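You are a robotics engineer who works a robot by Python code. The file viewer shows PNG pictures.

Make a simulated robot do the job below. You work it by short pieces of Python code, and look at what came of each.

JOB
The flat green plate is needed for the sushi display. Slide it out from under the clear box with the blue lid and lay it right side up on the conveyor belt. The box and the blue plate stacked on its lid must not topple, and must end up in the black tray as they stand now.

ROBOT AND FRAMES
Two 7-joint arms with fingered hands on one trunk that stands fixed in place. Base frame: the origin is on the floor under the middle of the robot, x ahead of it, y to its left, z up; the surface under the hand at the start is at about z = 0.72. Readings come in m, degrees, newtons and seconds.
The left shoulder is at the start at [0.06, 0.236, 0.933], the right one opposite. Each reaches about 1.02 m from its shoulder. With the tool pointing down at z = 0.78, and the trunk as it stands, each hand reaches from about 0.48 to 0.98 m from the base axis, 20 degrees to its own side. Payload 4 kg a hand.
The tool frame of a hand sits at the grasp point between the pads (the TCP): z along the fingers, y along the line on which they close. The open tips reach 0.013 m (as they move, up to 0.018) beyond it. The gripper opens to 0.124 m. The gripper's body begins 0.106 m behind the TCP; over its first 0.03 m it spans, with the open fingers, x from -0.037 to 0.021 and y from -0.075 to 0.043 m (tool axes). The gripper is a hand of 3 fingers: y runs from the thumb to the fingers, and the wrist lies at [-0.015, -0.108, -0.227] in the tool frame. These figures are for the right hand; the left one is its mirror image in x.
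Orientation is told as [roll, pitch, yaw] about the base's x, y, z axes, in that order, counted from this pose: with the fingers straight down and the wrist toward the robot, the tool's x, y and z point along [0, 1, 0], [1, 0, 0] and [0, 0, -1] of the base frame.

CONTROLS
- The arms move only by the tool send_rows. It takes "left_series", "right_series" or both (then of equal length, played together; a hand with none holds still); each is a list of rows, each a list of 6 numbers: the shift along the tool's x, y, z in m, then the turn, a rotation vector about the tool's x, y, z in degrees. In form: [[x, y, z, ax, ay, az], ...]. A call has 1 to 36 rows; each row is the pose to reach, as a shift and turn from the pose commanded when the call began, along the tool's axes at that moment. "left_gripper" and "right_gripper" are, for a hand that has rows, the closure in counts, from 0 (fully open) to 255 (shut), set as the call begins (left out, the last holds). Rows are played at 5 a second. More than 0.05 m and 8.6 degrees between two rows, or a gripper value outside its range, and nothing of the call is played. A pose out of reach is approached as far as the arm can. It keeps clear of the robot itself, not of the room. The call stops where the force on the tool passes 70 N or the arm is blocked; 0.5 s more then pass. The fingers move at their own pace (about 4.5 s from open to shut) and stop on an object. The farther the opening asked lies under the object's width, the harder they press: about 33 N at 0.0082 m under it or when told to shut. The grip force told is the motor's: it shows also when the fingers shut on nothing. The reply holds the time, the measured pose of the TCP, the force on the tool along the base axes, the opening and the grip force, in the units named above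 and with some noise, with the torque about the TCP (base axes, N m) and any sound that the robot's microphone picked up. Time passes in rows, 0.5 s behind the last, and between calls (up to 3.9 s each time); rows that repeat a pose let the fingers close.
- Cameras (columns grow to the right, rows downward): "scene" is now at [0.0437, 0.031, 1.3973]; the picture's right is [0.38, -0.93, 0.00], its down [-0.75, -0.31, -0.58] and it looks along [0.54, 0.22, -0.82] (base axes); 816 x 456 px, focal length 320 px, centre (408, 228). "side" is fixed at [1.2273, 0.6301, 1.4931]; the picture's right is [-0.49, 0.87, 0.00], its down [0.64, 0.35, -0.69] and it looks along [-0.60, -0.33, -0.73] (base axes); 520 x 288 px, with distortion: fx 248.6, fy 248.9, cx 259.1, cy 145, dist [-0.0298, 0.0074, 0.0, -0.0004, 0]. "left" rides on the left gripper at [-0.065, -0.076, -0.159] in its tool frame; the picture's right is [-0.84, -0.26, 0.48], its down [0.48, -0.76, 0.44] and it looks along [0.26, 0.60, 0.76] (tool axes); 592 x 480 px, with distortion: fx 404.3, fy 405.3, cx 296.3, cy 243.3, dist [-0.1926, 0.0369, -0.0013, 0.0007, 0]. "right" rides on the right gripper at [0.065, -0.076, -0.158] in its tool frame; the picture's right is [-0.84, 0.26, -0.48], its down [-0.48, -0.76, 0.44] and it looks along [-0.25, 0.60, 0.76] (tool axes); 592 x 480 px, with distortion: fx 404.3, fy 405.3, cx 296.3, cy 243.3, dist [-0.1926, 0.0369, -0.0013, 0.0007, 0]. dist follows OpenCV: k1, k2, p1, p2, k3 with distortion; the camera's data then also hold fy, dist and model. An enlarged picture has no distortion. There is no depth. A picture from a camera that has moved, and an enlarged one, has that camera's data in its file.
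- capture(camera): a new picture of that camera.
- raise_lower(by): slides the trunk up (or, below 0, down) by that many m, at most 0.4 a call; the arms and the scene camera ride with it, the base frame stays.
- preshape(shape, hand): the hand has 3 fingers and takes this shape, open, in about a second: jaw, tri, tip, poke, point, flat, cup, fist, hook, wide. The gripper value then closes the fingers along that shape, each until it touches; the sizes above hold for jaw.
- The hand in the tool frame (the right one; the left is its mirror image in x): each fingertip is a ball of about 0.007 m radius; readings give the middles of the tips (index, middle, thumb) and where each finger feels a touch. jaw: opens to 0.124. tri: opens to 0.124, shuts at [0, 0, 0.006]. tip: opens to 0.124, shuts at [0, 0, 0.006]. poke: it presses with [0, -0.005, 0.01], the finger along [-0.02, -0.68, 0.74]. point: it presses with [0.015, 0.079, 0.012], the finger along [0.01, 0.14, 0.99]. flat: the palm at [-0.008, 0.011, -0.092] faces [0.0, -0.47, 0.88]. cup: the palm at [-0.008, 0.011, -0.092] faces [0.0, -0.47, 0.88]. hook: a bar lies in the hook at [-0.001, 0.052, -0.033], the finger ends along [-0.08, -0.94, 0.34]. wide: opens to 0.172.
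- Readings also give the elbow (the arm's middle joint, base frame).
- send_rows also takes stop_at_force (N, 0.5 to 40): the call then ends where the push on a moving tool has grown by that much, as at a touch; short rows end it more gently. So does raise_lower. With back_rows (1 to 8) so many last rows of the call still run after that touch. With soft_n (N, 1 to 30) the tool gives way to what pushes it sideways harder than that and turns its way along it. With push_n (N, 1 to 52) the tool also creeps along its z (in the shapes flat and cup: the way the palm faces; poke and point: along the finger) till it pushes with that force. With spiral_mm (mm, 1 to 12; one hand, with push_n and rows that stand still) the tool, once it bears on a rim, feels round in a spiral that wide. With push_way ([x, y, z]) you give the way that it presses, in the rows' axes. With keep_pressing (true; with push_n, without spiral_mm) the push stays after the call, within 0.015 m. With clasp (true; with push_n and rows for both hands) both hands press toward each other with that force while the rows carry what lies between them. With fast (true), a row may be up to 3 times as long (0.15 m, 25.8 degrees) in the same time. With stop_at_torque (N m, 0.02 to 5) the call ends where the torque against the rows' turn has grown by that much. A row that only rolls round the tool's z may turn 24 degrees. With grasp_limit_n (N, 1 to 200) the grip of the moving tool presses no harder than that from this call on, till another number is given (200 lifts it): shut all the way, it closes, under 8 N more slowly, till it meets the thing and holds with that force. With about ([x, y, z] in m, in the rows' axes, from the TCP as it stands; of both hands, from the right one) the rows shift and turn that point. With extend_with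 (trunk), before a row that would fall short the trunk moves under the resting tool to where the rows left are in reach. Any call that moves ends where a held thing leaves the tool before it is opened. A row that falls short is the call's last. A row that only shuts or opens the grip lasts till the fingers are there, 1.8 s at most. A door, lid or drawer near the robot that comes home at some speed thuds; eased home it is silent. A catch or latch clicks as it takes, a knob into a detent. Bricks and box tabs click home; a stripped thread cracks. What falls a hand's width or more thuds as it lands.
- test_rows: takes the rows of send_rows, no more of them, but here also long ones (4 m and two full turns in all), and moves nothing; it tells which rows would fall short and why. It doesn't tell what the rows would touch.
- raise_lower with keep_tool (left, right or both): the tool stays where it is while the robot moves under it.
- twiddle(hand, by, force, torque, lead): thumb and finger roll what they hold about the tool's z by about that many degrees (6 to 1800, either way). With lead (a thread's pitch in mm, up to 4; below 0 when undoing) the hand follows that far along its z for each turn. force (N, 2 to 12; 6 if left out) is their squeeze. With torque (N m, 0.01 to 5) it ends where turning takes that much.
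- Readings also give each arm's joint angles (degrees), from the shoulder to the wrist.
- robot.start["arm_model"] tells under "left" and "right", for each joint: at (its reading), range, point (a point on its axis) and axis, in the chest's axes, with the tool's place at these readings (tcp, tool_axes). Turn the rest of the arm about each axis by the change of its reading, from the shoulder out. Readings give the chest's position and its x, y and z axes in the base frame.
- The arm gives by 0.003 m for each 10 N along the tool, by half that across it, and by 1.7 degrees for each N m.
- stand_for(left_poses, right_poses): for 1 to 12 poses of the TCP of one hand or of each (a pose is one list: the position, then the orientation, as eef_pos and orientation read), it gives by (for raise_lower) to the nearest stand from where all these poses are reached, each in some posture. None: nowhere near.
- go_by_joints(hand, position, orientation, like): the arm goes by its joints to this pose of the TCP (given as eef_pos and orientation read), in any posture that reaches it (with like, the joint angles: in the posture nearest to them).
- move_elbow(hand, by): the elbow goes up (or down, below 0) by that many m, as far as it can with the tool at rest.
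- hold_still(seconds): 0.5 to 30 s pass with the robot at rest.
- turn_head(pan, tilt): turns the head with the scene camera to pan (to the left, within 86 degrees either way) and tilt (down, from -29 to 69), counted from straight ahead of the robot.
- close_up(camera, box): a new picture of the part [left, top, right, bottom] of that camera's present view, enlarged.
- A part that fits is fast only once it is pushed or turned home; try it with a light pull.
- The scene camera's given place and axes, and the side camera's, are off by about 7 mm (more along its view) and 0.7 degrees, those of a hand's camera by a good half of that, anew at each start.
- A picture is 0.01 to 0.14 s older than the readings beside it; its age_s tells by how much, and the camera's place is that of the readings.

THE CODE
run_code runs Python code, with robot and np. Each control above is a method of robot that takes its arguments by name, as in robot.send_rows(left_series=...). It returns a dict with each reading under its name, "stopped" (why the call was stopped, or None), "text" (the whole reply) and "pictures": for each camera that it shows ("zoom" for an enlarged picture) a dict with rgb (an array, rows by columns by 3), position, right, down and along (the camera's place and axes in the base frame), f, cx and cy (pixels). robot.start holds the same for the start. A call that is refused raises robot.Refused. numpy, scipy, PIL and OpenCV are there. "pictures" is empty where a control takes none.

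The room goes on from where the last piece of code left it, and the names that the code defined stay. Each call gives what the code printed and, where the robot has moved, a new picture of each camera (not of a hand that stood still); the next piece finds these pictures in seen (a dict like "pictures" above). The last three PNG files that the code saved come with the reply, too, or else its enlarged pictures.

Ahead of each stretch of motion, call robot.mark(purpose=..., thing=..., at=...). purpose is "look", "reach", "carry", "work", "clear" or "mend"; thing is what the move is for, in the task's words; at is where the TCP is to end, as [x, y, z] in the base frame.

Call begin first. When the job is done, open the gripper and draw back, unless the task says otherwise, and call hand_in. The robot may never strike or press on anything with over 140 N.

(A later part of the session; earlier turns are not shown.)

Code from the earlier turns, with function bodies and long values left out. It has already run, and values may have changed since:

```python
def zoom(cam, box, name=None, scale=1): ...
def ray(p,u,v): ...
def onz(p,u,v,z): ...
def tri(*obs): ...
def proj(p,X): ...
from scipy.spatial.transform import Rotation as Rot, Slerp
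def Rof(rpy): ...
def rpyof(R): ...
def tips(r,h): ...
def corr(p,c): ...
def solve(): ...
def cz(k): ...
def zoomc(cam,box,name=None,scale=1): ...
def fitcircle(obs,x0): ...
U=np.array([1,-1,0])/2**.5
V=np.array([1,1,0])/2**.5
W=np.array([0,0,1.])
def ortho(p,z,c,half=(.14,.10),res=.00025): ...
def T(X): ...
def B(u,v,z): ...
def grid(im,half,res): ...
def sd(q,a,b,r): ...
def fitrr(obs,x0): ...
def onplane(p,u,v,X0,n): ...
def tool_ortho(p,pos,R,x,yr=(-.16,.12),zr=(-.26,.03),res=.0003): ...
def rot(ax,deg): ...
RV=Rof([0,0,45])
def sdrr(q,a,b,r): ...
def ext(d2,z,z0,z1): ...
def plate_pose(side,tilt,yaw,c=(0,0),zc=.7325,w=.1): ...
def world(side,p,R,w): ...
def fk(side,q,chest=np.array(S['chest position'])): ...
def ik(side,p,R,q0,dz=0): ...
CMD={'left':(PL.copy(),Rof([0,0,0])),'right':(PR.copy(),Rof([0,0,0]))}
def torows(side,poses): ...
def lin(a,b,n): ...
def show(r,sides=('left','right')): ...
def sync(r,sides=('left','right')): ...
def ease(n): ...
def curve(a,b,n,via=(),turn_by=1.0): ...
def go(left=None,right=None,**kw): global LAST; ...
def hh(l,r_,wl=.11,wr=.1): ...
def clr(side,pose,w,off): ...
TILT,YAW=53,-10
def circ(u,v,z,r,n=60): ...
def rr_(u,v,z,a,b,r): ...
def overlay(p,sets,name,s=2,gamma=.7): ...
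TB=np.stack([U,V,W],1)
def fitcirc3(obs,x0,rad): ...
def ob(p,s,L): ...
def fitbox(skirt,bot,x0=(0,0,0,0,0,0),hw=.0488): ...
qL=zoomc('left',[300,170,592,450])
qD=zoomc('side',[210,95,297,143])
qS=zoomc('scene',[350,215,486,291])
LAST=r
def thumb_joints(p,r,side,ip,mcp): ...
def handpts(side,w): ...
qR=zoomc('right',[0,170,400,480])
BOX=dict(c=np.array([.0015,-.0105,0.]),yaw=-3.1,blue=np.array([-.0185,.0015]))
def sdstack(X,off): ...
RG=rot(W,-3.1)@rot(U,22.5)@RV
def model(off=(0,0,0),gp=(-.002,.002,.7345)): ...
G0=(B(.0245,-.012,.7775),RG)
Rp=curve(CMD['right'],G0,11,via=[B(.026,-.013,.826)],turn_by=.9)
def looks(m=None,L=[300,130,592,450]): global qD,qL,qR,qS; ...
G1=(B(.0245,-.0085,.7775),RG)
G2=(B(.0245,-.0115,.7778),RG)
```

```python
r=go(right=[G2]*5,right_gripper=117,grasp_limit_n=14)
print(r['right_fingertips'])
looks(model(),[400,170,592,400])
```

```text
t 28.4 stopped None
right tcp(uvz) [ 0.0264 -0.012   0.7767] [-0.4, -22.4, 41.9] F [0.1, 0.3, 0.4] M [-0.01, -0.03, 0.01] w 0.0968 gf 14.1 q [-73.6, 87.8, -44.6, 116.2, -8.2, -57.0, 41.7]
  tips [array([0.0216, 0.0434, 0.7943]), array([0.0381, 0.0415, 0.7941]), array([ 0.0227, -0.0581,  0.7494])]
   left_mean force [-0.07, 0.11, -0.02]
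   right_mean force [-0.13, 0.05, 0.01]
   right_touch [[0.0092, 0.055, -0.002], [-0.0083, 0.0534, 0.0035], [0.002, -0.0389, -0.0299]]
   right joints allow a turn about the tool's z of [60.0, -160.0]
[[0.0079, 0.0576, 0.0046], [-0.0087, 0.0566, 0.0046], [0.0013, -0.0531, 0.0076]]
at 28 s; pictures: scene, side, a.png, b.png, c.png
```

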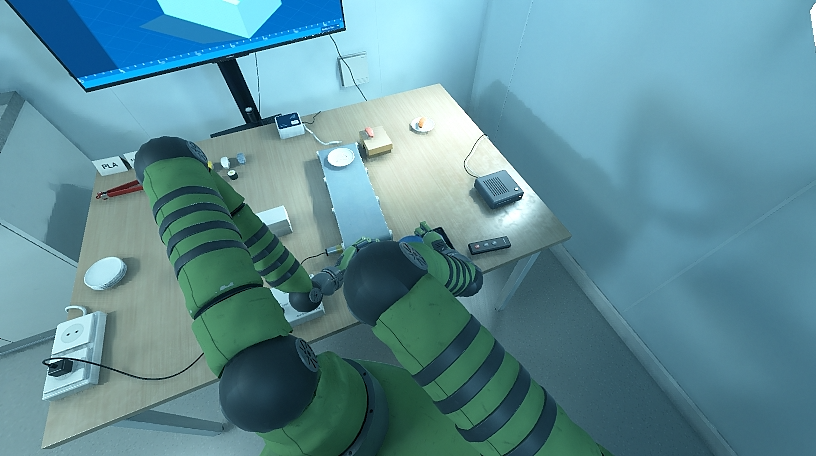

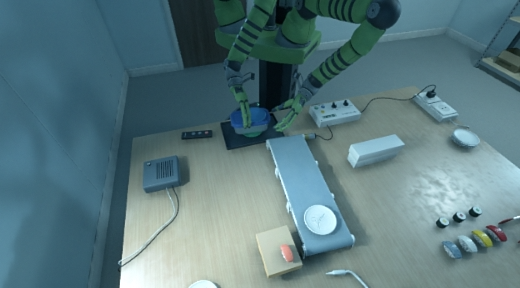

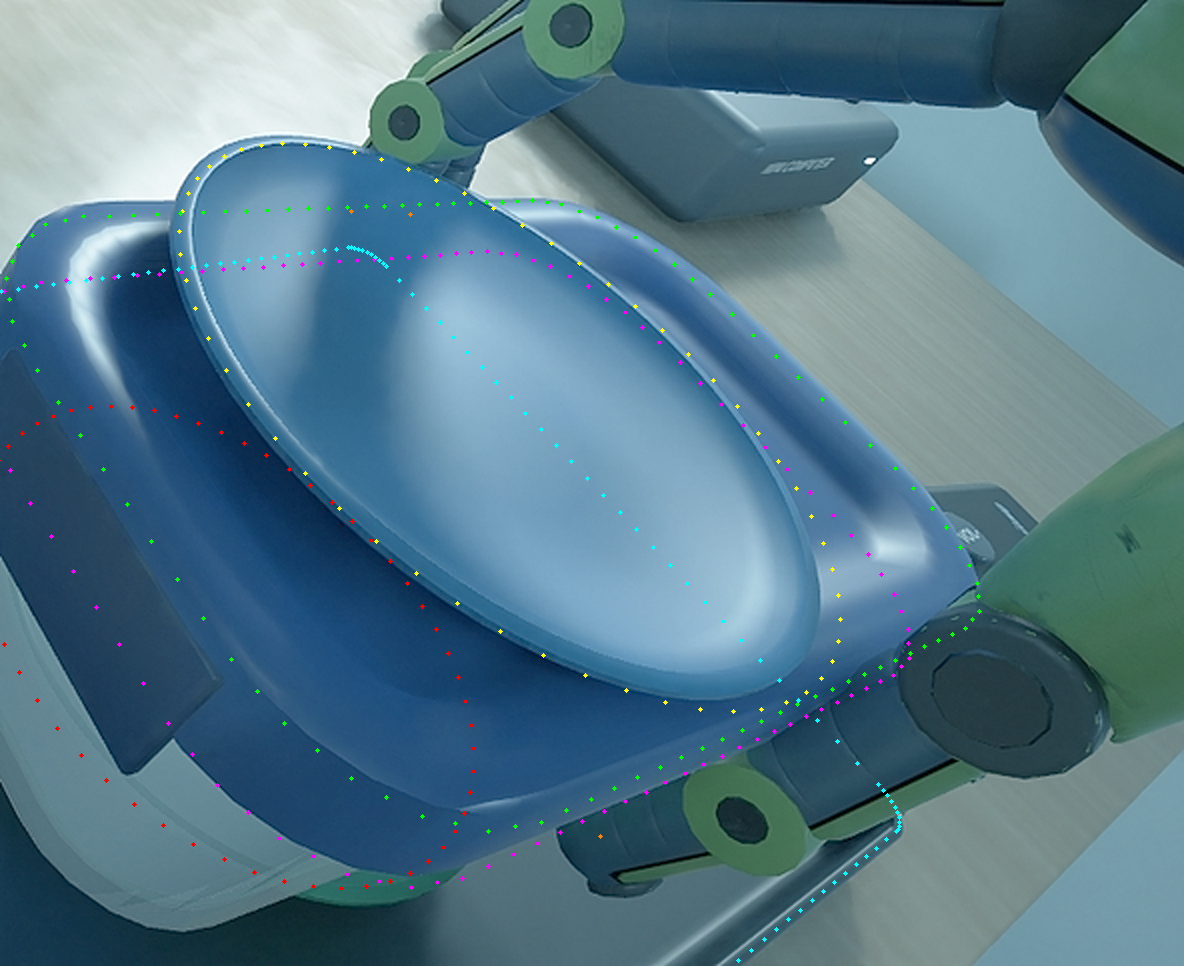

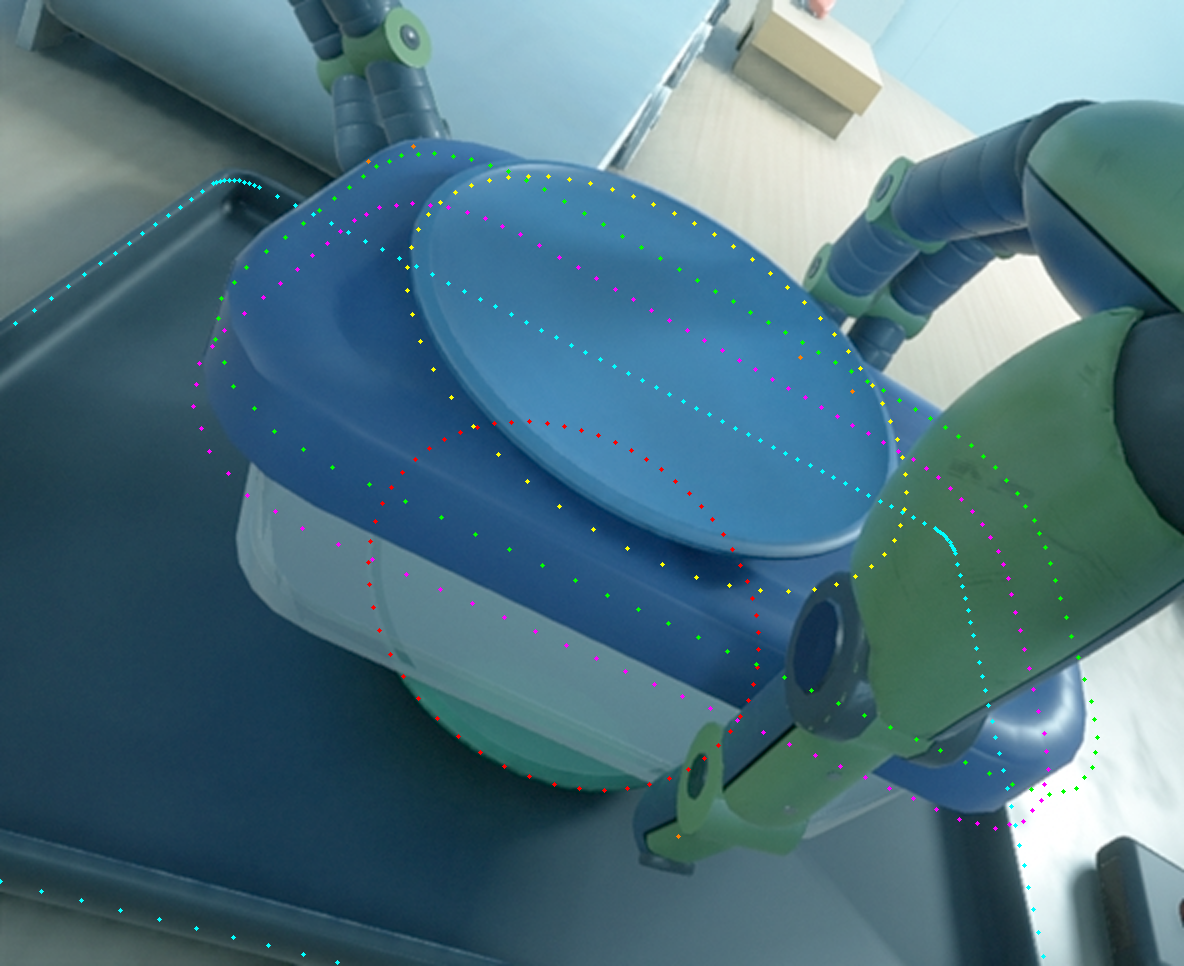

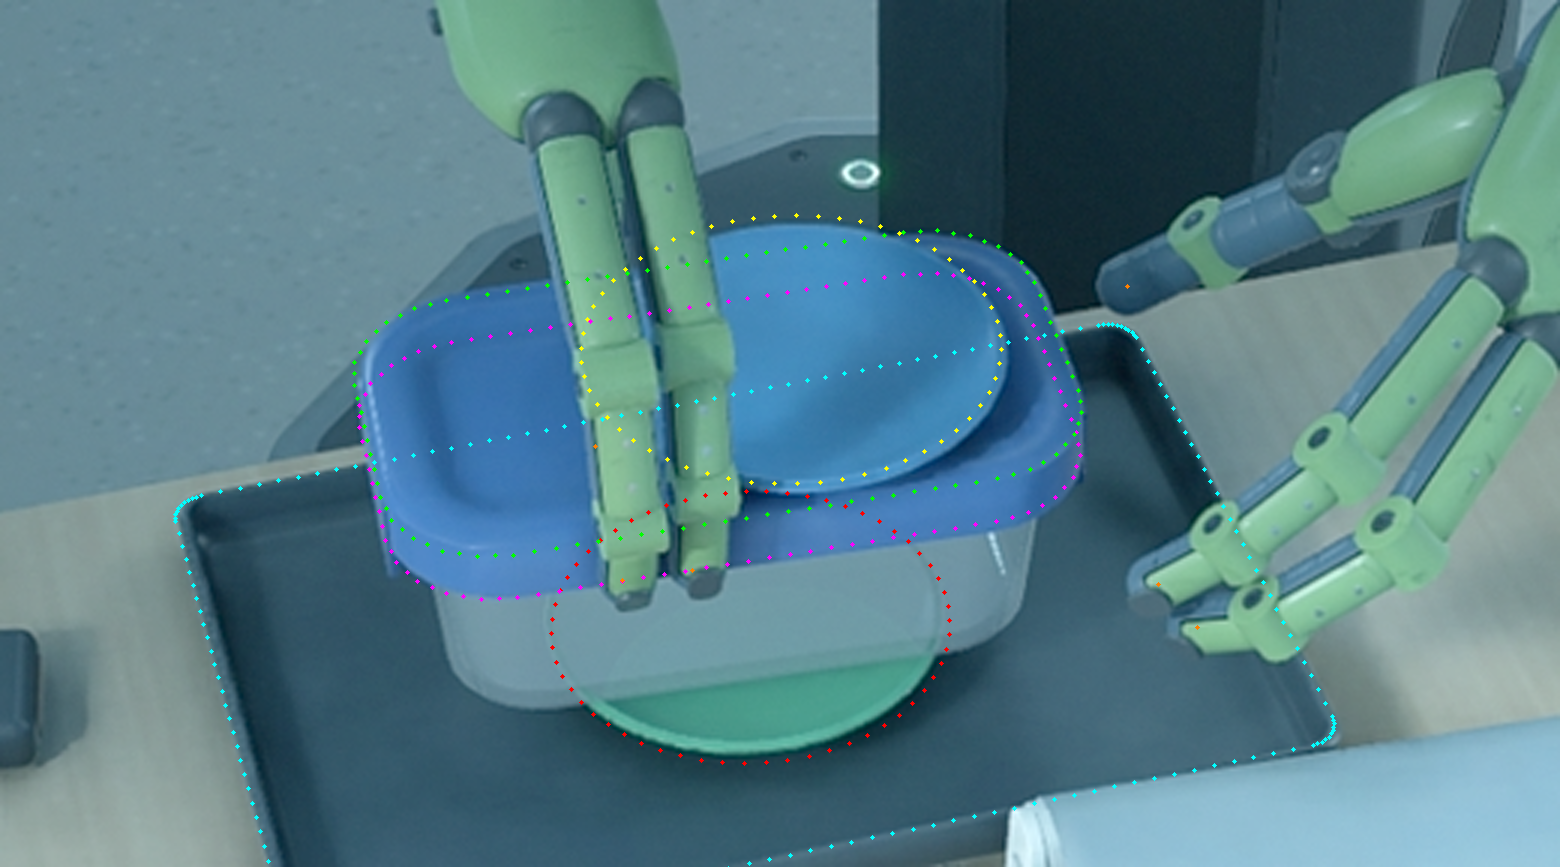

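```python
tgt=(CMD['right'][0]+.007*W,RG)
robot.mark(purpose='work',thing='clear box with the blue lid',at=[float(x) for x in tgt[0]])
r=go(right=curve(CMD['right'],tgt,4))
BOX.update(c=np.array([.001,-.009,0.]),yaw=-4.5)
looks(model((0,0,.007),(-.001,-.001,.7345)))
```

```text
t 29.8 stopped None
right tcp(uvz) [ 0.0239 -0.0112  0.7843] [-0.4, -22.4, 41.9] F [-0.3, -1.1, -1.7] M [-0.07, -0.02, 0.01] w 0.0981 gf 13.7 q [-73.9, 86.8, -44.8, 116.8, -8.8, -56.7, 41.6]
  tips [array([0.0185, 0.045 , 0.8012]), array([0.0363, 0.043 , 0.8023]), array([ 0.0206, -0.0595,  0.7563])]
   right_touch [[0.008, 0.0558, -0.0024], [-0.0089, 0.0544, 0.0026], [0.0023, -0.0377, -0.0291]]
   right joints allow a turn about the tool's z of [60.0, -160.0]
at 30 s; pictures: scene, right, side, a.png, b.png, c.png
```

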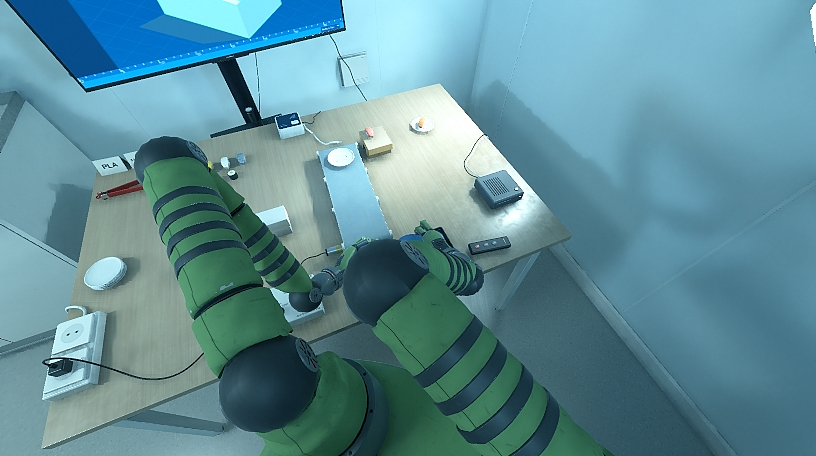

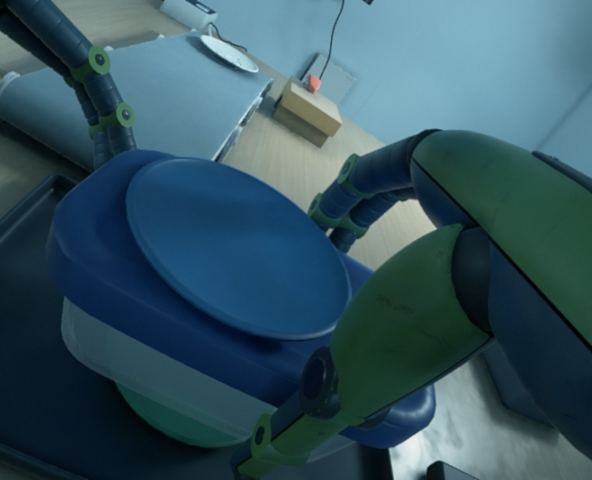

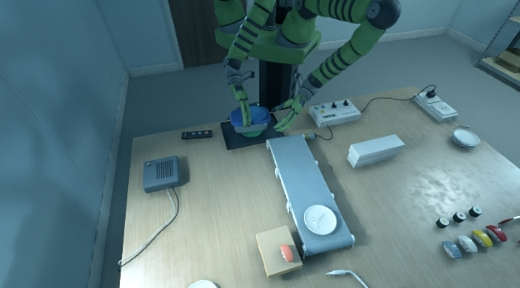

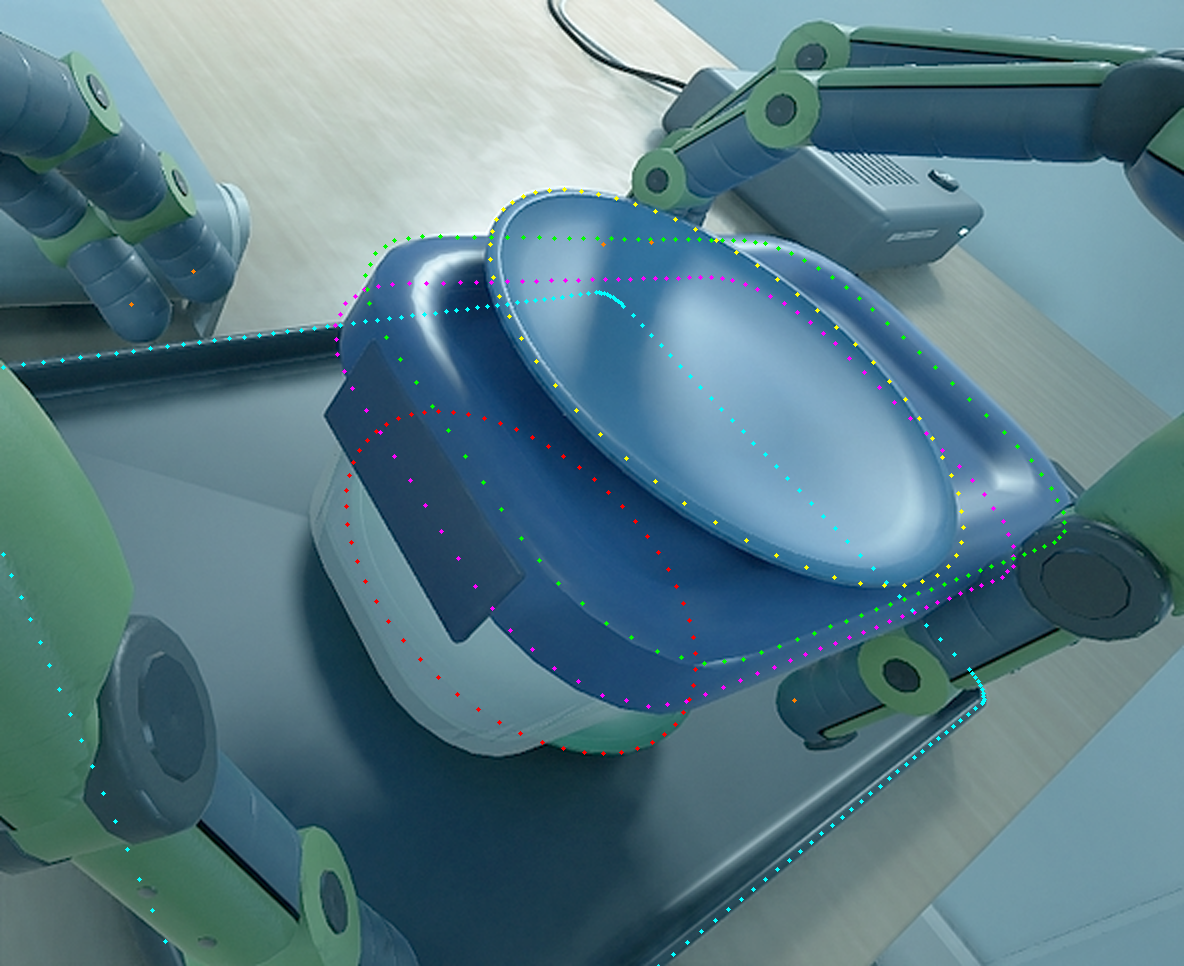

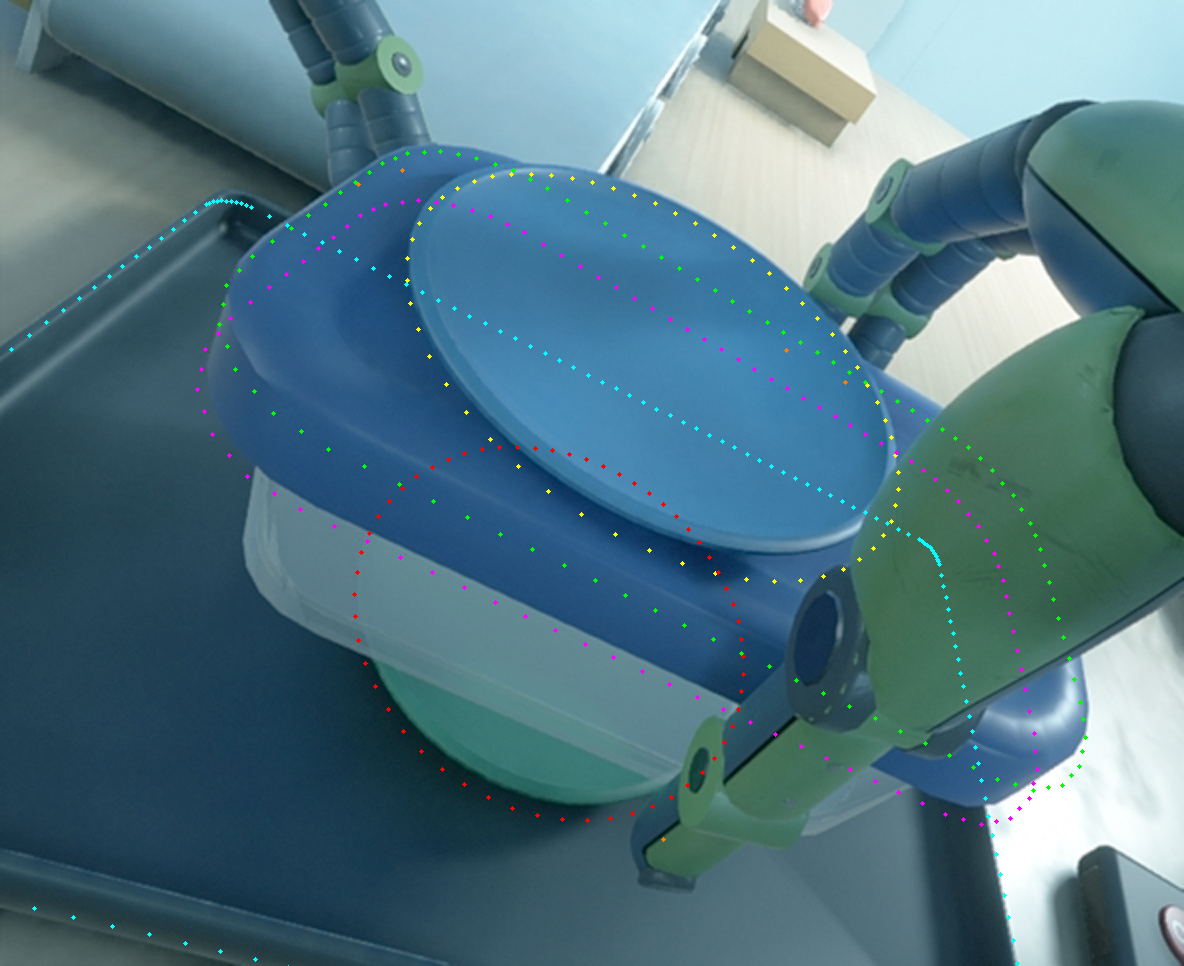

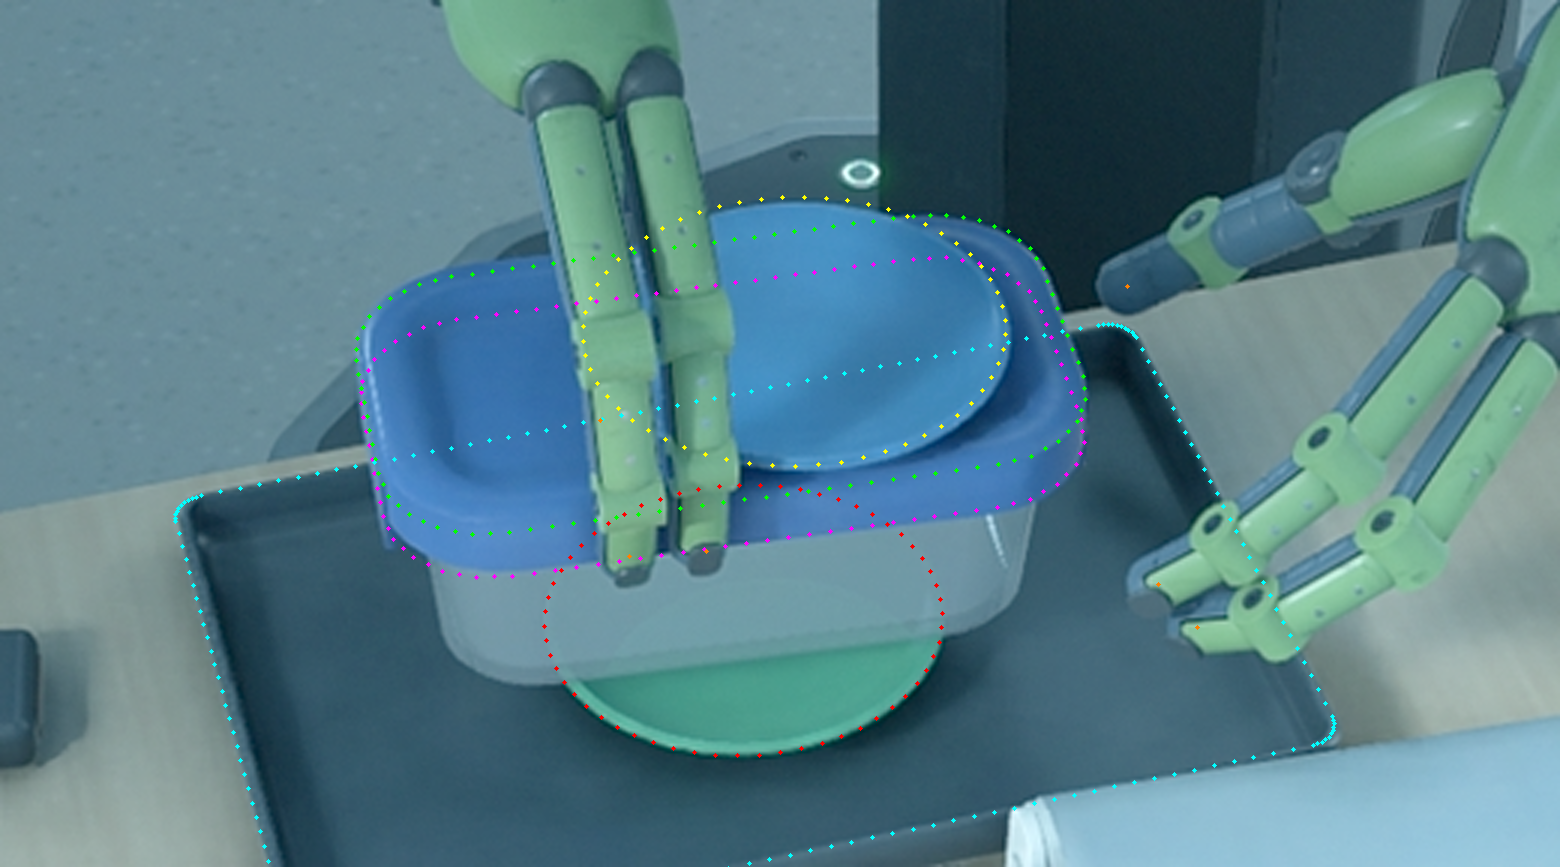

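```python
sync(LAST,['left'])
boxc=B(.001,-.009,0)
def boxpose(u,v,dz,dyaw=4.5):
    Rz=rot(W,dyaw);return (B(u,v,0)+Rz@(G2[0]-boxc)+dz*W,Rz@RG)
HOLD=boxpose(.046,0,.02)
def plate_pose(side,tilt,yaw,c=(0,0),zc=.733,w=.1):
    s=1 if side=='left' else -1
    R=rot(V,-s*tilt)@RV
    th=np.array([0,-.058,.004]);md=np.array([s*.009,.057,.005])
    a=R@(md-th);a/=np.linalg.norm(a)
    ax=np.cross(a,V);R=Rot.from_rotvec(ax/np.linalg.norm(ax)*np.arcsin(np.linalg.norm(ax))).as_matrix()@R
    R=rot(W,yaw)@R
    return B(c[0],c[1],zc)-R@(th+md)/2,R
near=plate_pose('left',TILT,YAW,(-.035,.001),.745)
Rp=curve(CMD['right'],HOLD,10,via=[CMD['right'][0]+.01*W+.01*U]);Lp=curve(CMD['left'],near,10)
cl=[round(clr('left',l,.116,TB.T@(q[0]-G2[0])),4) for l,q in zip(Lp,Rp)];print(cl,hh(near,HOLD))
assert min(cl)>.01
robot.mark(purpose='reach',thing='flat green plate',at=[float(x) for x in plate_pose('left',TILT,YAW,(-.001,-.001))[0]])
r=go(left=Lp,right=Rp)
BOX.update(c=np.array([0,0,0.]),yaw=0);OFF=np.array([.046,0,.02])
looks(model(OFF,(-.001,-.001,.7345)),[200,150,592,480])
print(T(near[0]))
```

```text
[np.float64(0.0266), np.float64(0.0271), np.float64(0.0281), np.float64(0.0273), np.float64(0.0245), np.float64(0.0217), np.float64(0.019), np.float64(0.0168), np.float64(0.0153), np.float64(0.0146)] 0.07937663828642284
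t 32.5 stopped None
left tcp(uvz) [-0.0366  0.0003  0.7517] [-53.0, -3.8, 32.7] F [0.8, -0.2, 0.9] M [-0.03, 0.0, -0.04] w 0.1138 gf 0.1 q [45.8, 63.4, 9.3, 135.8, -34.1, -71.2, 19.9]
  tips [array([-0.0146,  0.0612,  0.7592]), array([-0.0237,  0.0651,  0.7463]), array([-0.048 , -0.065 ,  0.7452])]
right tcp(uvz) [ 0.0702 -0.0008  0.798 ] [0.0, -22.2, 46.2] F [-0.5, -0.5, -2.1] M [0.0, -0.02, 0.01] w 0.0968 gf 14.7 q [-67.1, 85.0, -48.6, 113.7, -20.1, -60.3, 42.8]
  tips [array([0.0618, 0.0528, 0.8146]), array([0.0777, 0.0544, 0.8143]), array([ 0.0708, -0.0468,  0.7723])]
   right_touch [[0.0083, 0.0542, -0.0002], [-0.0091, 0.0523, 0.0023], [0.0023, -0.0392, -0.0293]]
   left joints allow a turn about the tool's z of [300.0, -100.0]
   right joints allow a turn about the tool's z of [80.0, -190.0]
[-0.0358  0.0013  0.7513]
at 33 s; pictures: scene, right, left, side, a.png, b.png, c.png
```

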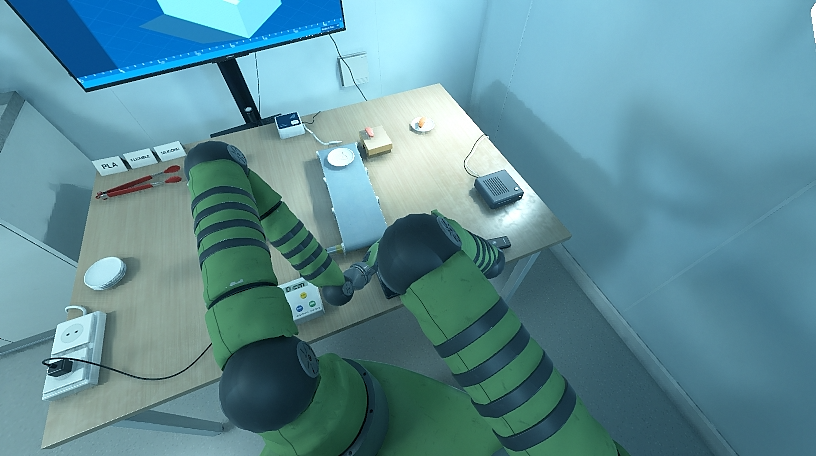

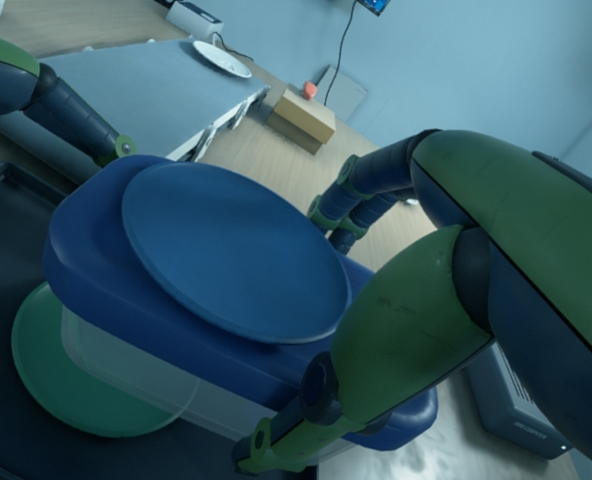

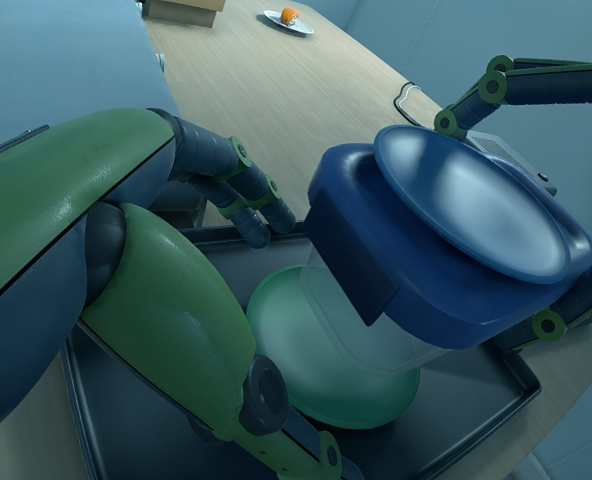

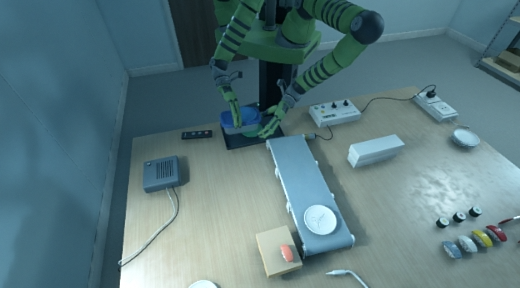

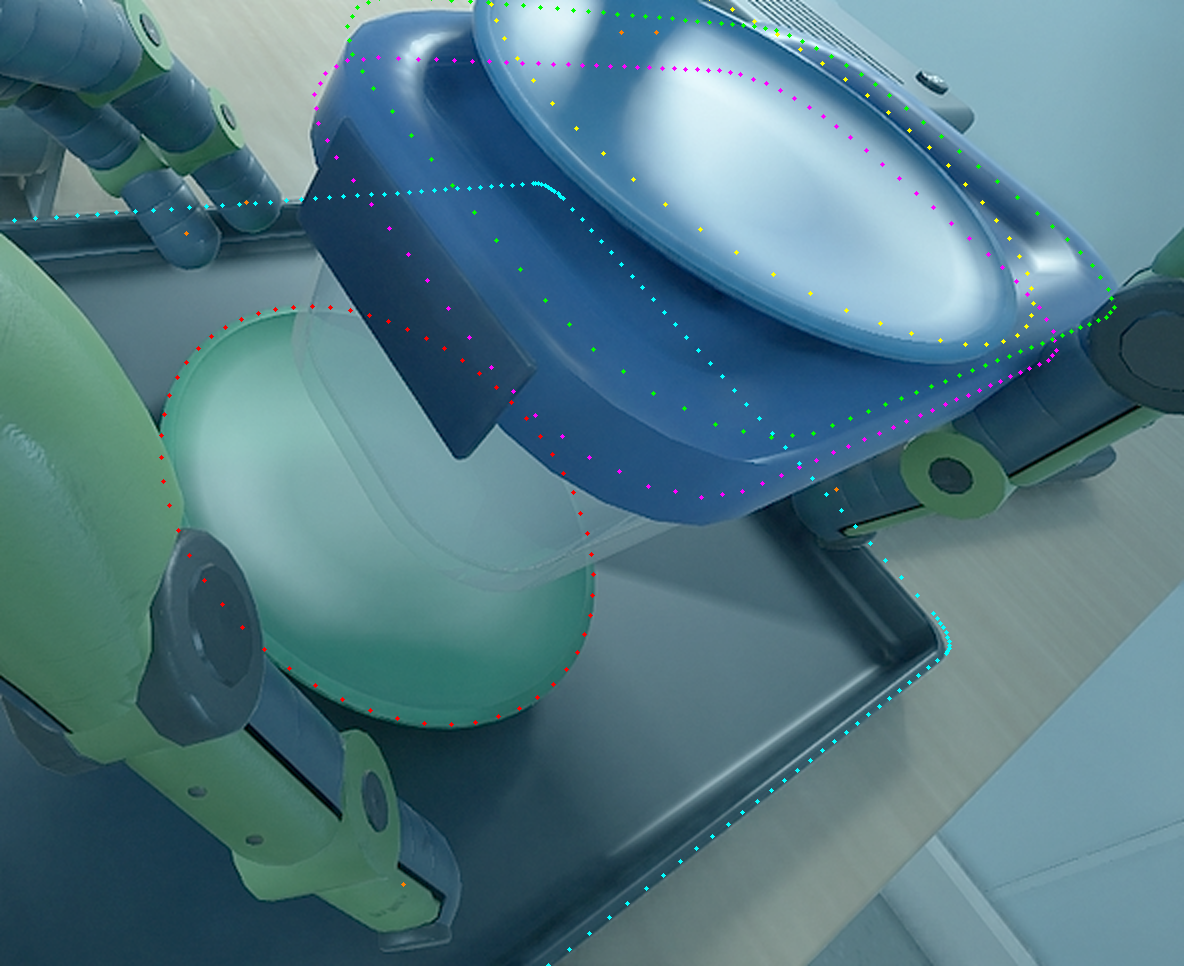

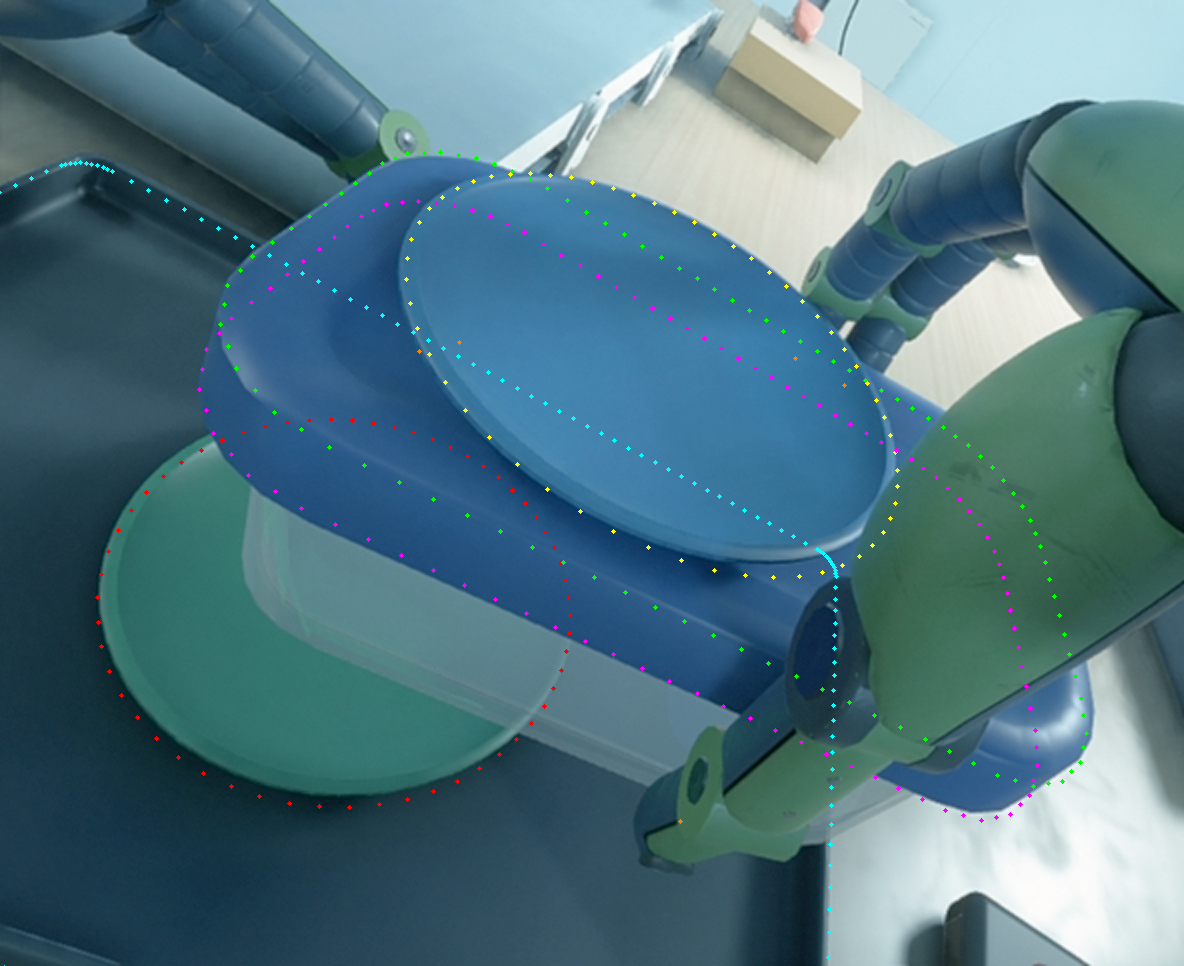

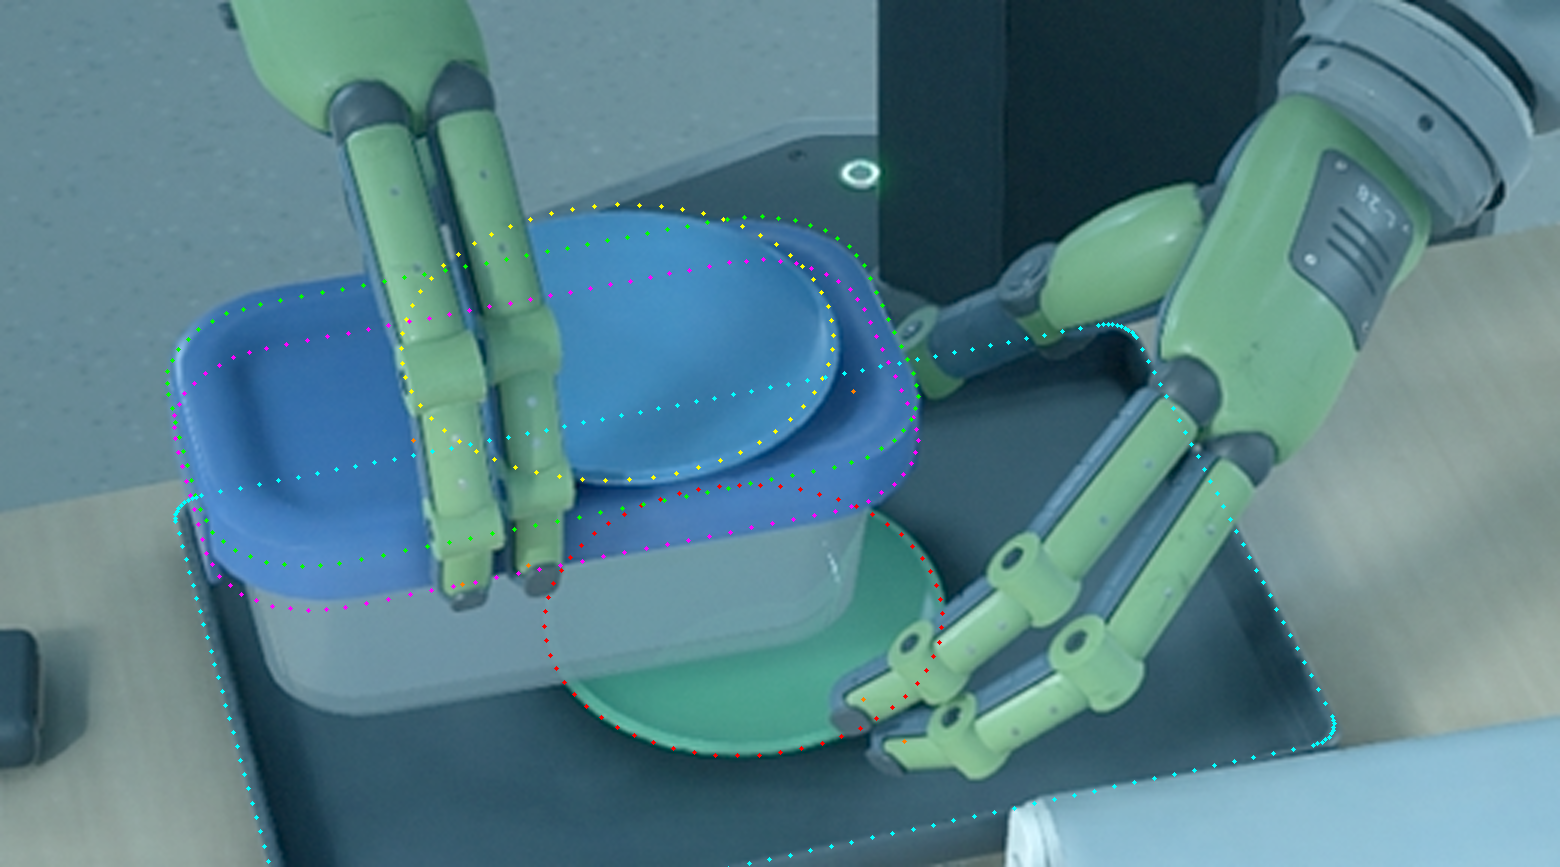

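```python
GP=(-.0012,-.001)
g=plate_pose('left',TILT,YAW,GP,.7335)
def about(pose,c,R): return (c+R@(pose[0]-c),R@pose[1])
HOLD2=about(HOLD,B(.07,0,.815),rot(V,3))
print(T(B(.07,0,.815)+rot(V,3)@(B(-.04,0,.815)-B(.07,0,.815))))
Lp=curve(CMD['left'],g,6,via=[g[0]+.006*W-.006*U]);Rp=curve(CMD['right'],HOLD2,6)
print([round(clr('left',l,.11,OFF-[0,0,.003]),4) for l in Lp],clr('left',g,.0965,OFF-[0,0,.003]),hh(g,HOLD2))
robot.mark(purpose='reach',thing='flat green plate',at=[float(x) for x in g[0]])
r=go(left=Lp,right=Rp,left_gripper=26,grasp_limit_n=21)
def looks2(gp):
    global qL,qR,qD
    qL=zoomc('left',[150,190,450,480]);qR=zoomc('right',[0,100,420,480]);qD=zoomc('side',[210,95,297,143])
    m=[(circ(*gp,.05),(255,0,0)),(tips(LAST,'left'),(255,128,0))]
    overlay(qL,m,'a.png');overlay(qR,m,'b.png');overlay(qD,m,'c.png',3)
looks2((*GP,.734))
```

```text
[-0.0398 -0.      0.8208]
[np.float64(0.0161), np.float64(0.015), np.float64(0.0144), np.float64(0.0139), np.float64(0.0118), np.float64(0.0111)] 0.007911891907944862 0.06391476442069596
t 34.1 stopped None
left tcp(uvz) [-0.0018 -0.0005  0.7404] [-53.0, -3.8, 32.7] F [0.1, 0.4, 0.4] M [0.02, 0.0, 0.0] w 0.1122 gf 0.0 q [42.7, 67.0, 11.3, 132.5, -29.9, -71.3, 18.7]
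  tips [array([0.021 , 0.0588, 0.7481]), array([0.0106, 0.0617, 0.7353]), array([-0.0117, -0.064 ,  0.7339])]
right tcp(uvz) [ 0.0691 -0.0016  0.7976] [3.2, -22.4, 45.0] F [-0.3, 0.2, -0.7] M [-0.06, 0.0, -0.01] w 0.097 gf 15.5 q [-65.6, 84.6, -48.2, 113.4, -21.9, -61.6, 44.9]
  tips [array([0.0615, 0.0519, 0.8148]), array([0.0774, 0.0521, 0.8136]), array([ 0.0689, -0.0494,  0.7705])]
   right_touch [[0.0081, 0.0531, -0.0013], [-0.0086, 0.0515, 0.0028], [0.0017, -0.0392, -0.0298]]
   left joints allow a turn about the tool's z of [300.0, -100.0]
   right joints allow a turn about the tool's z of [100.0, -190.0]
at 34 s; pictures: scene, right, left, side, a.png, b.png, c.png
```

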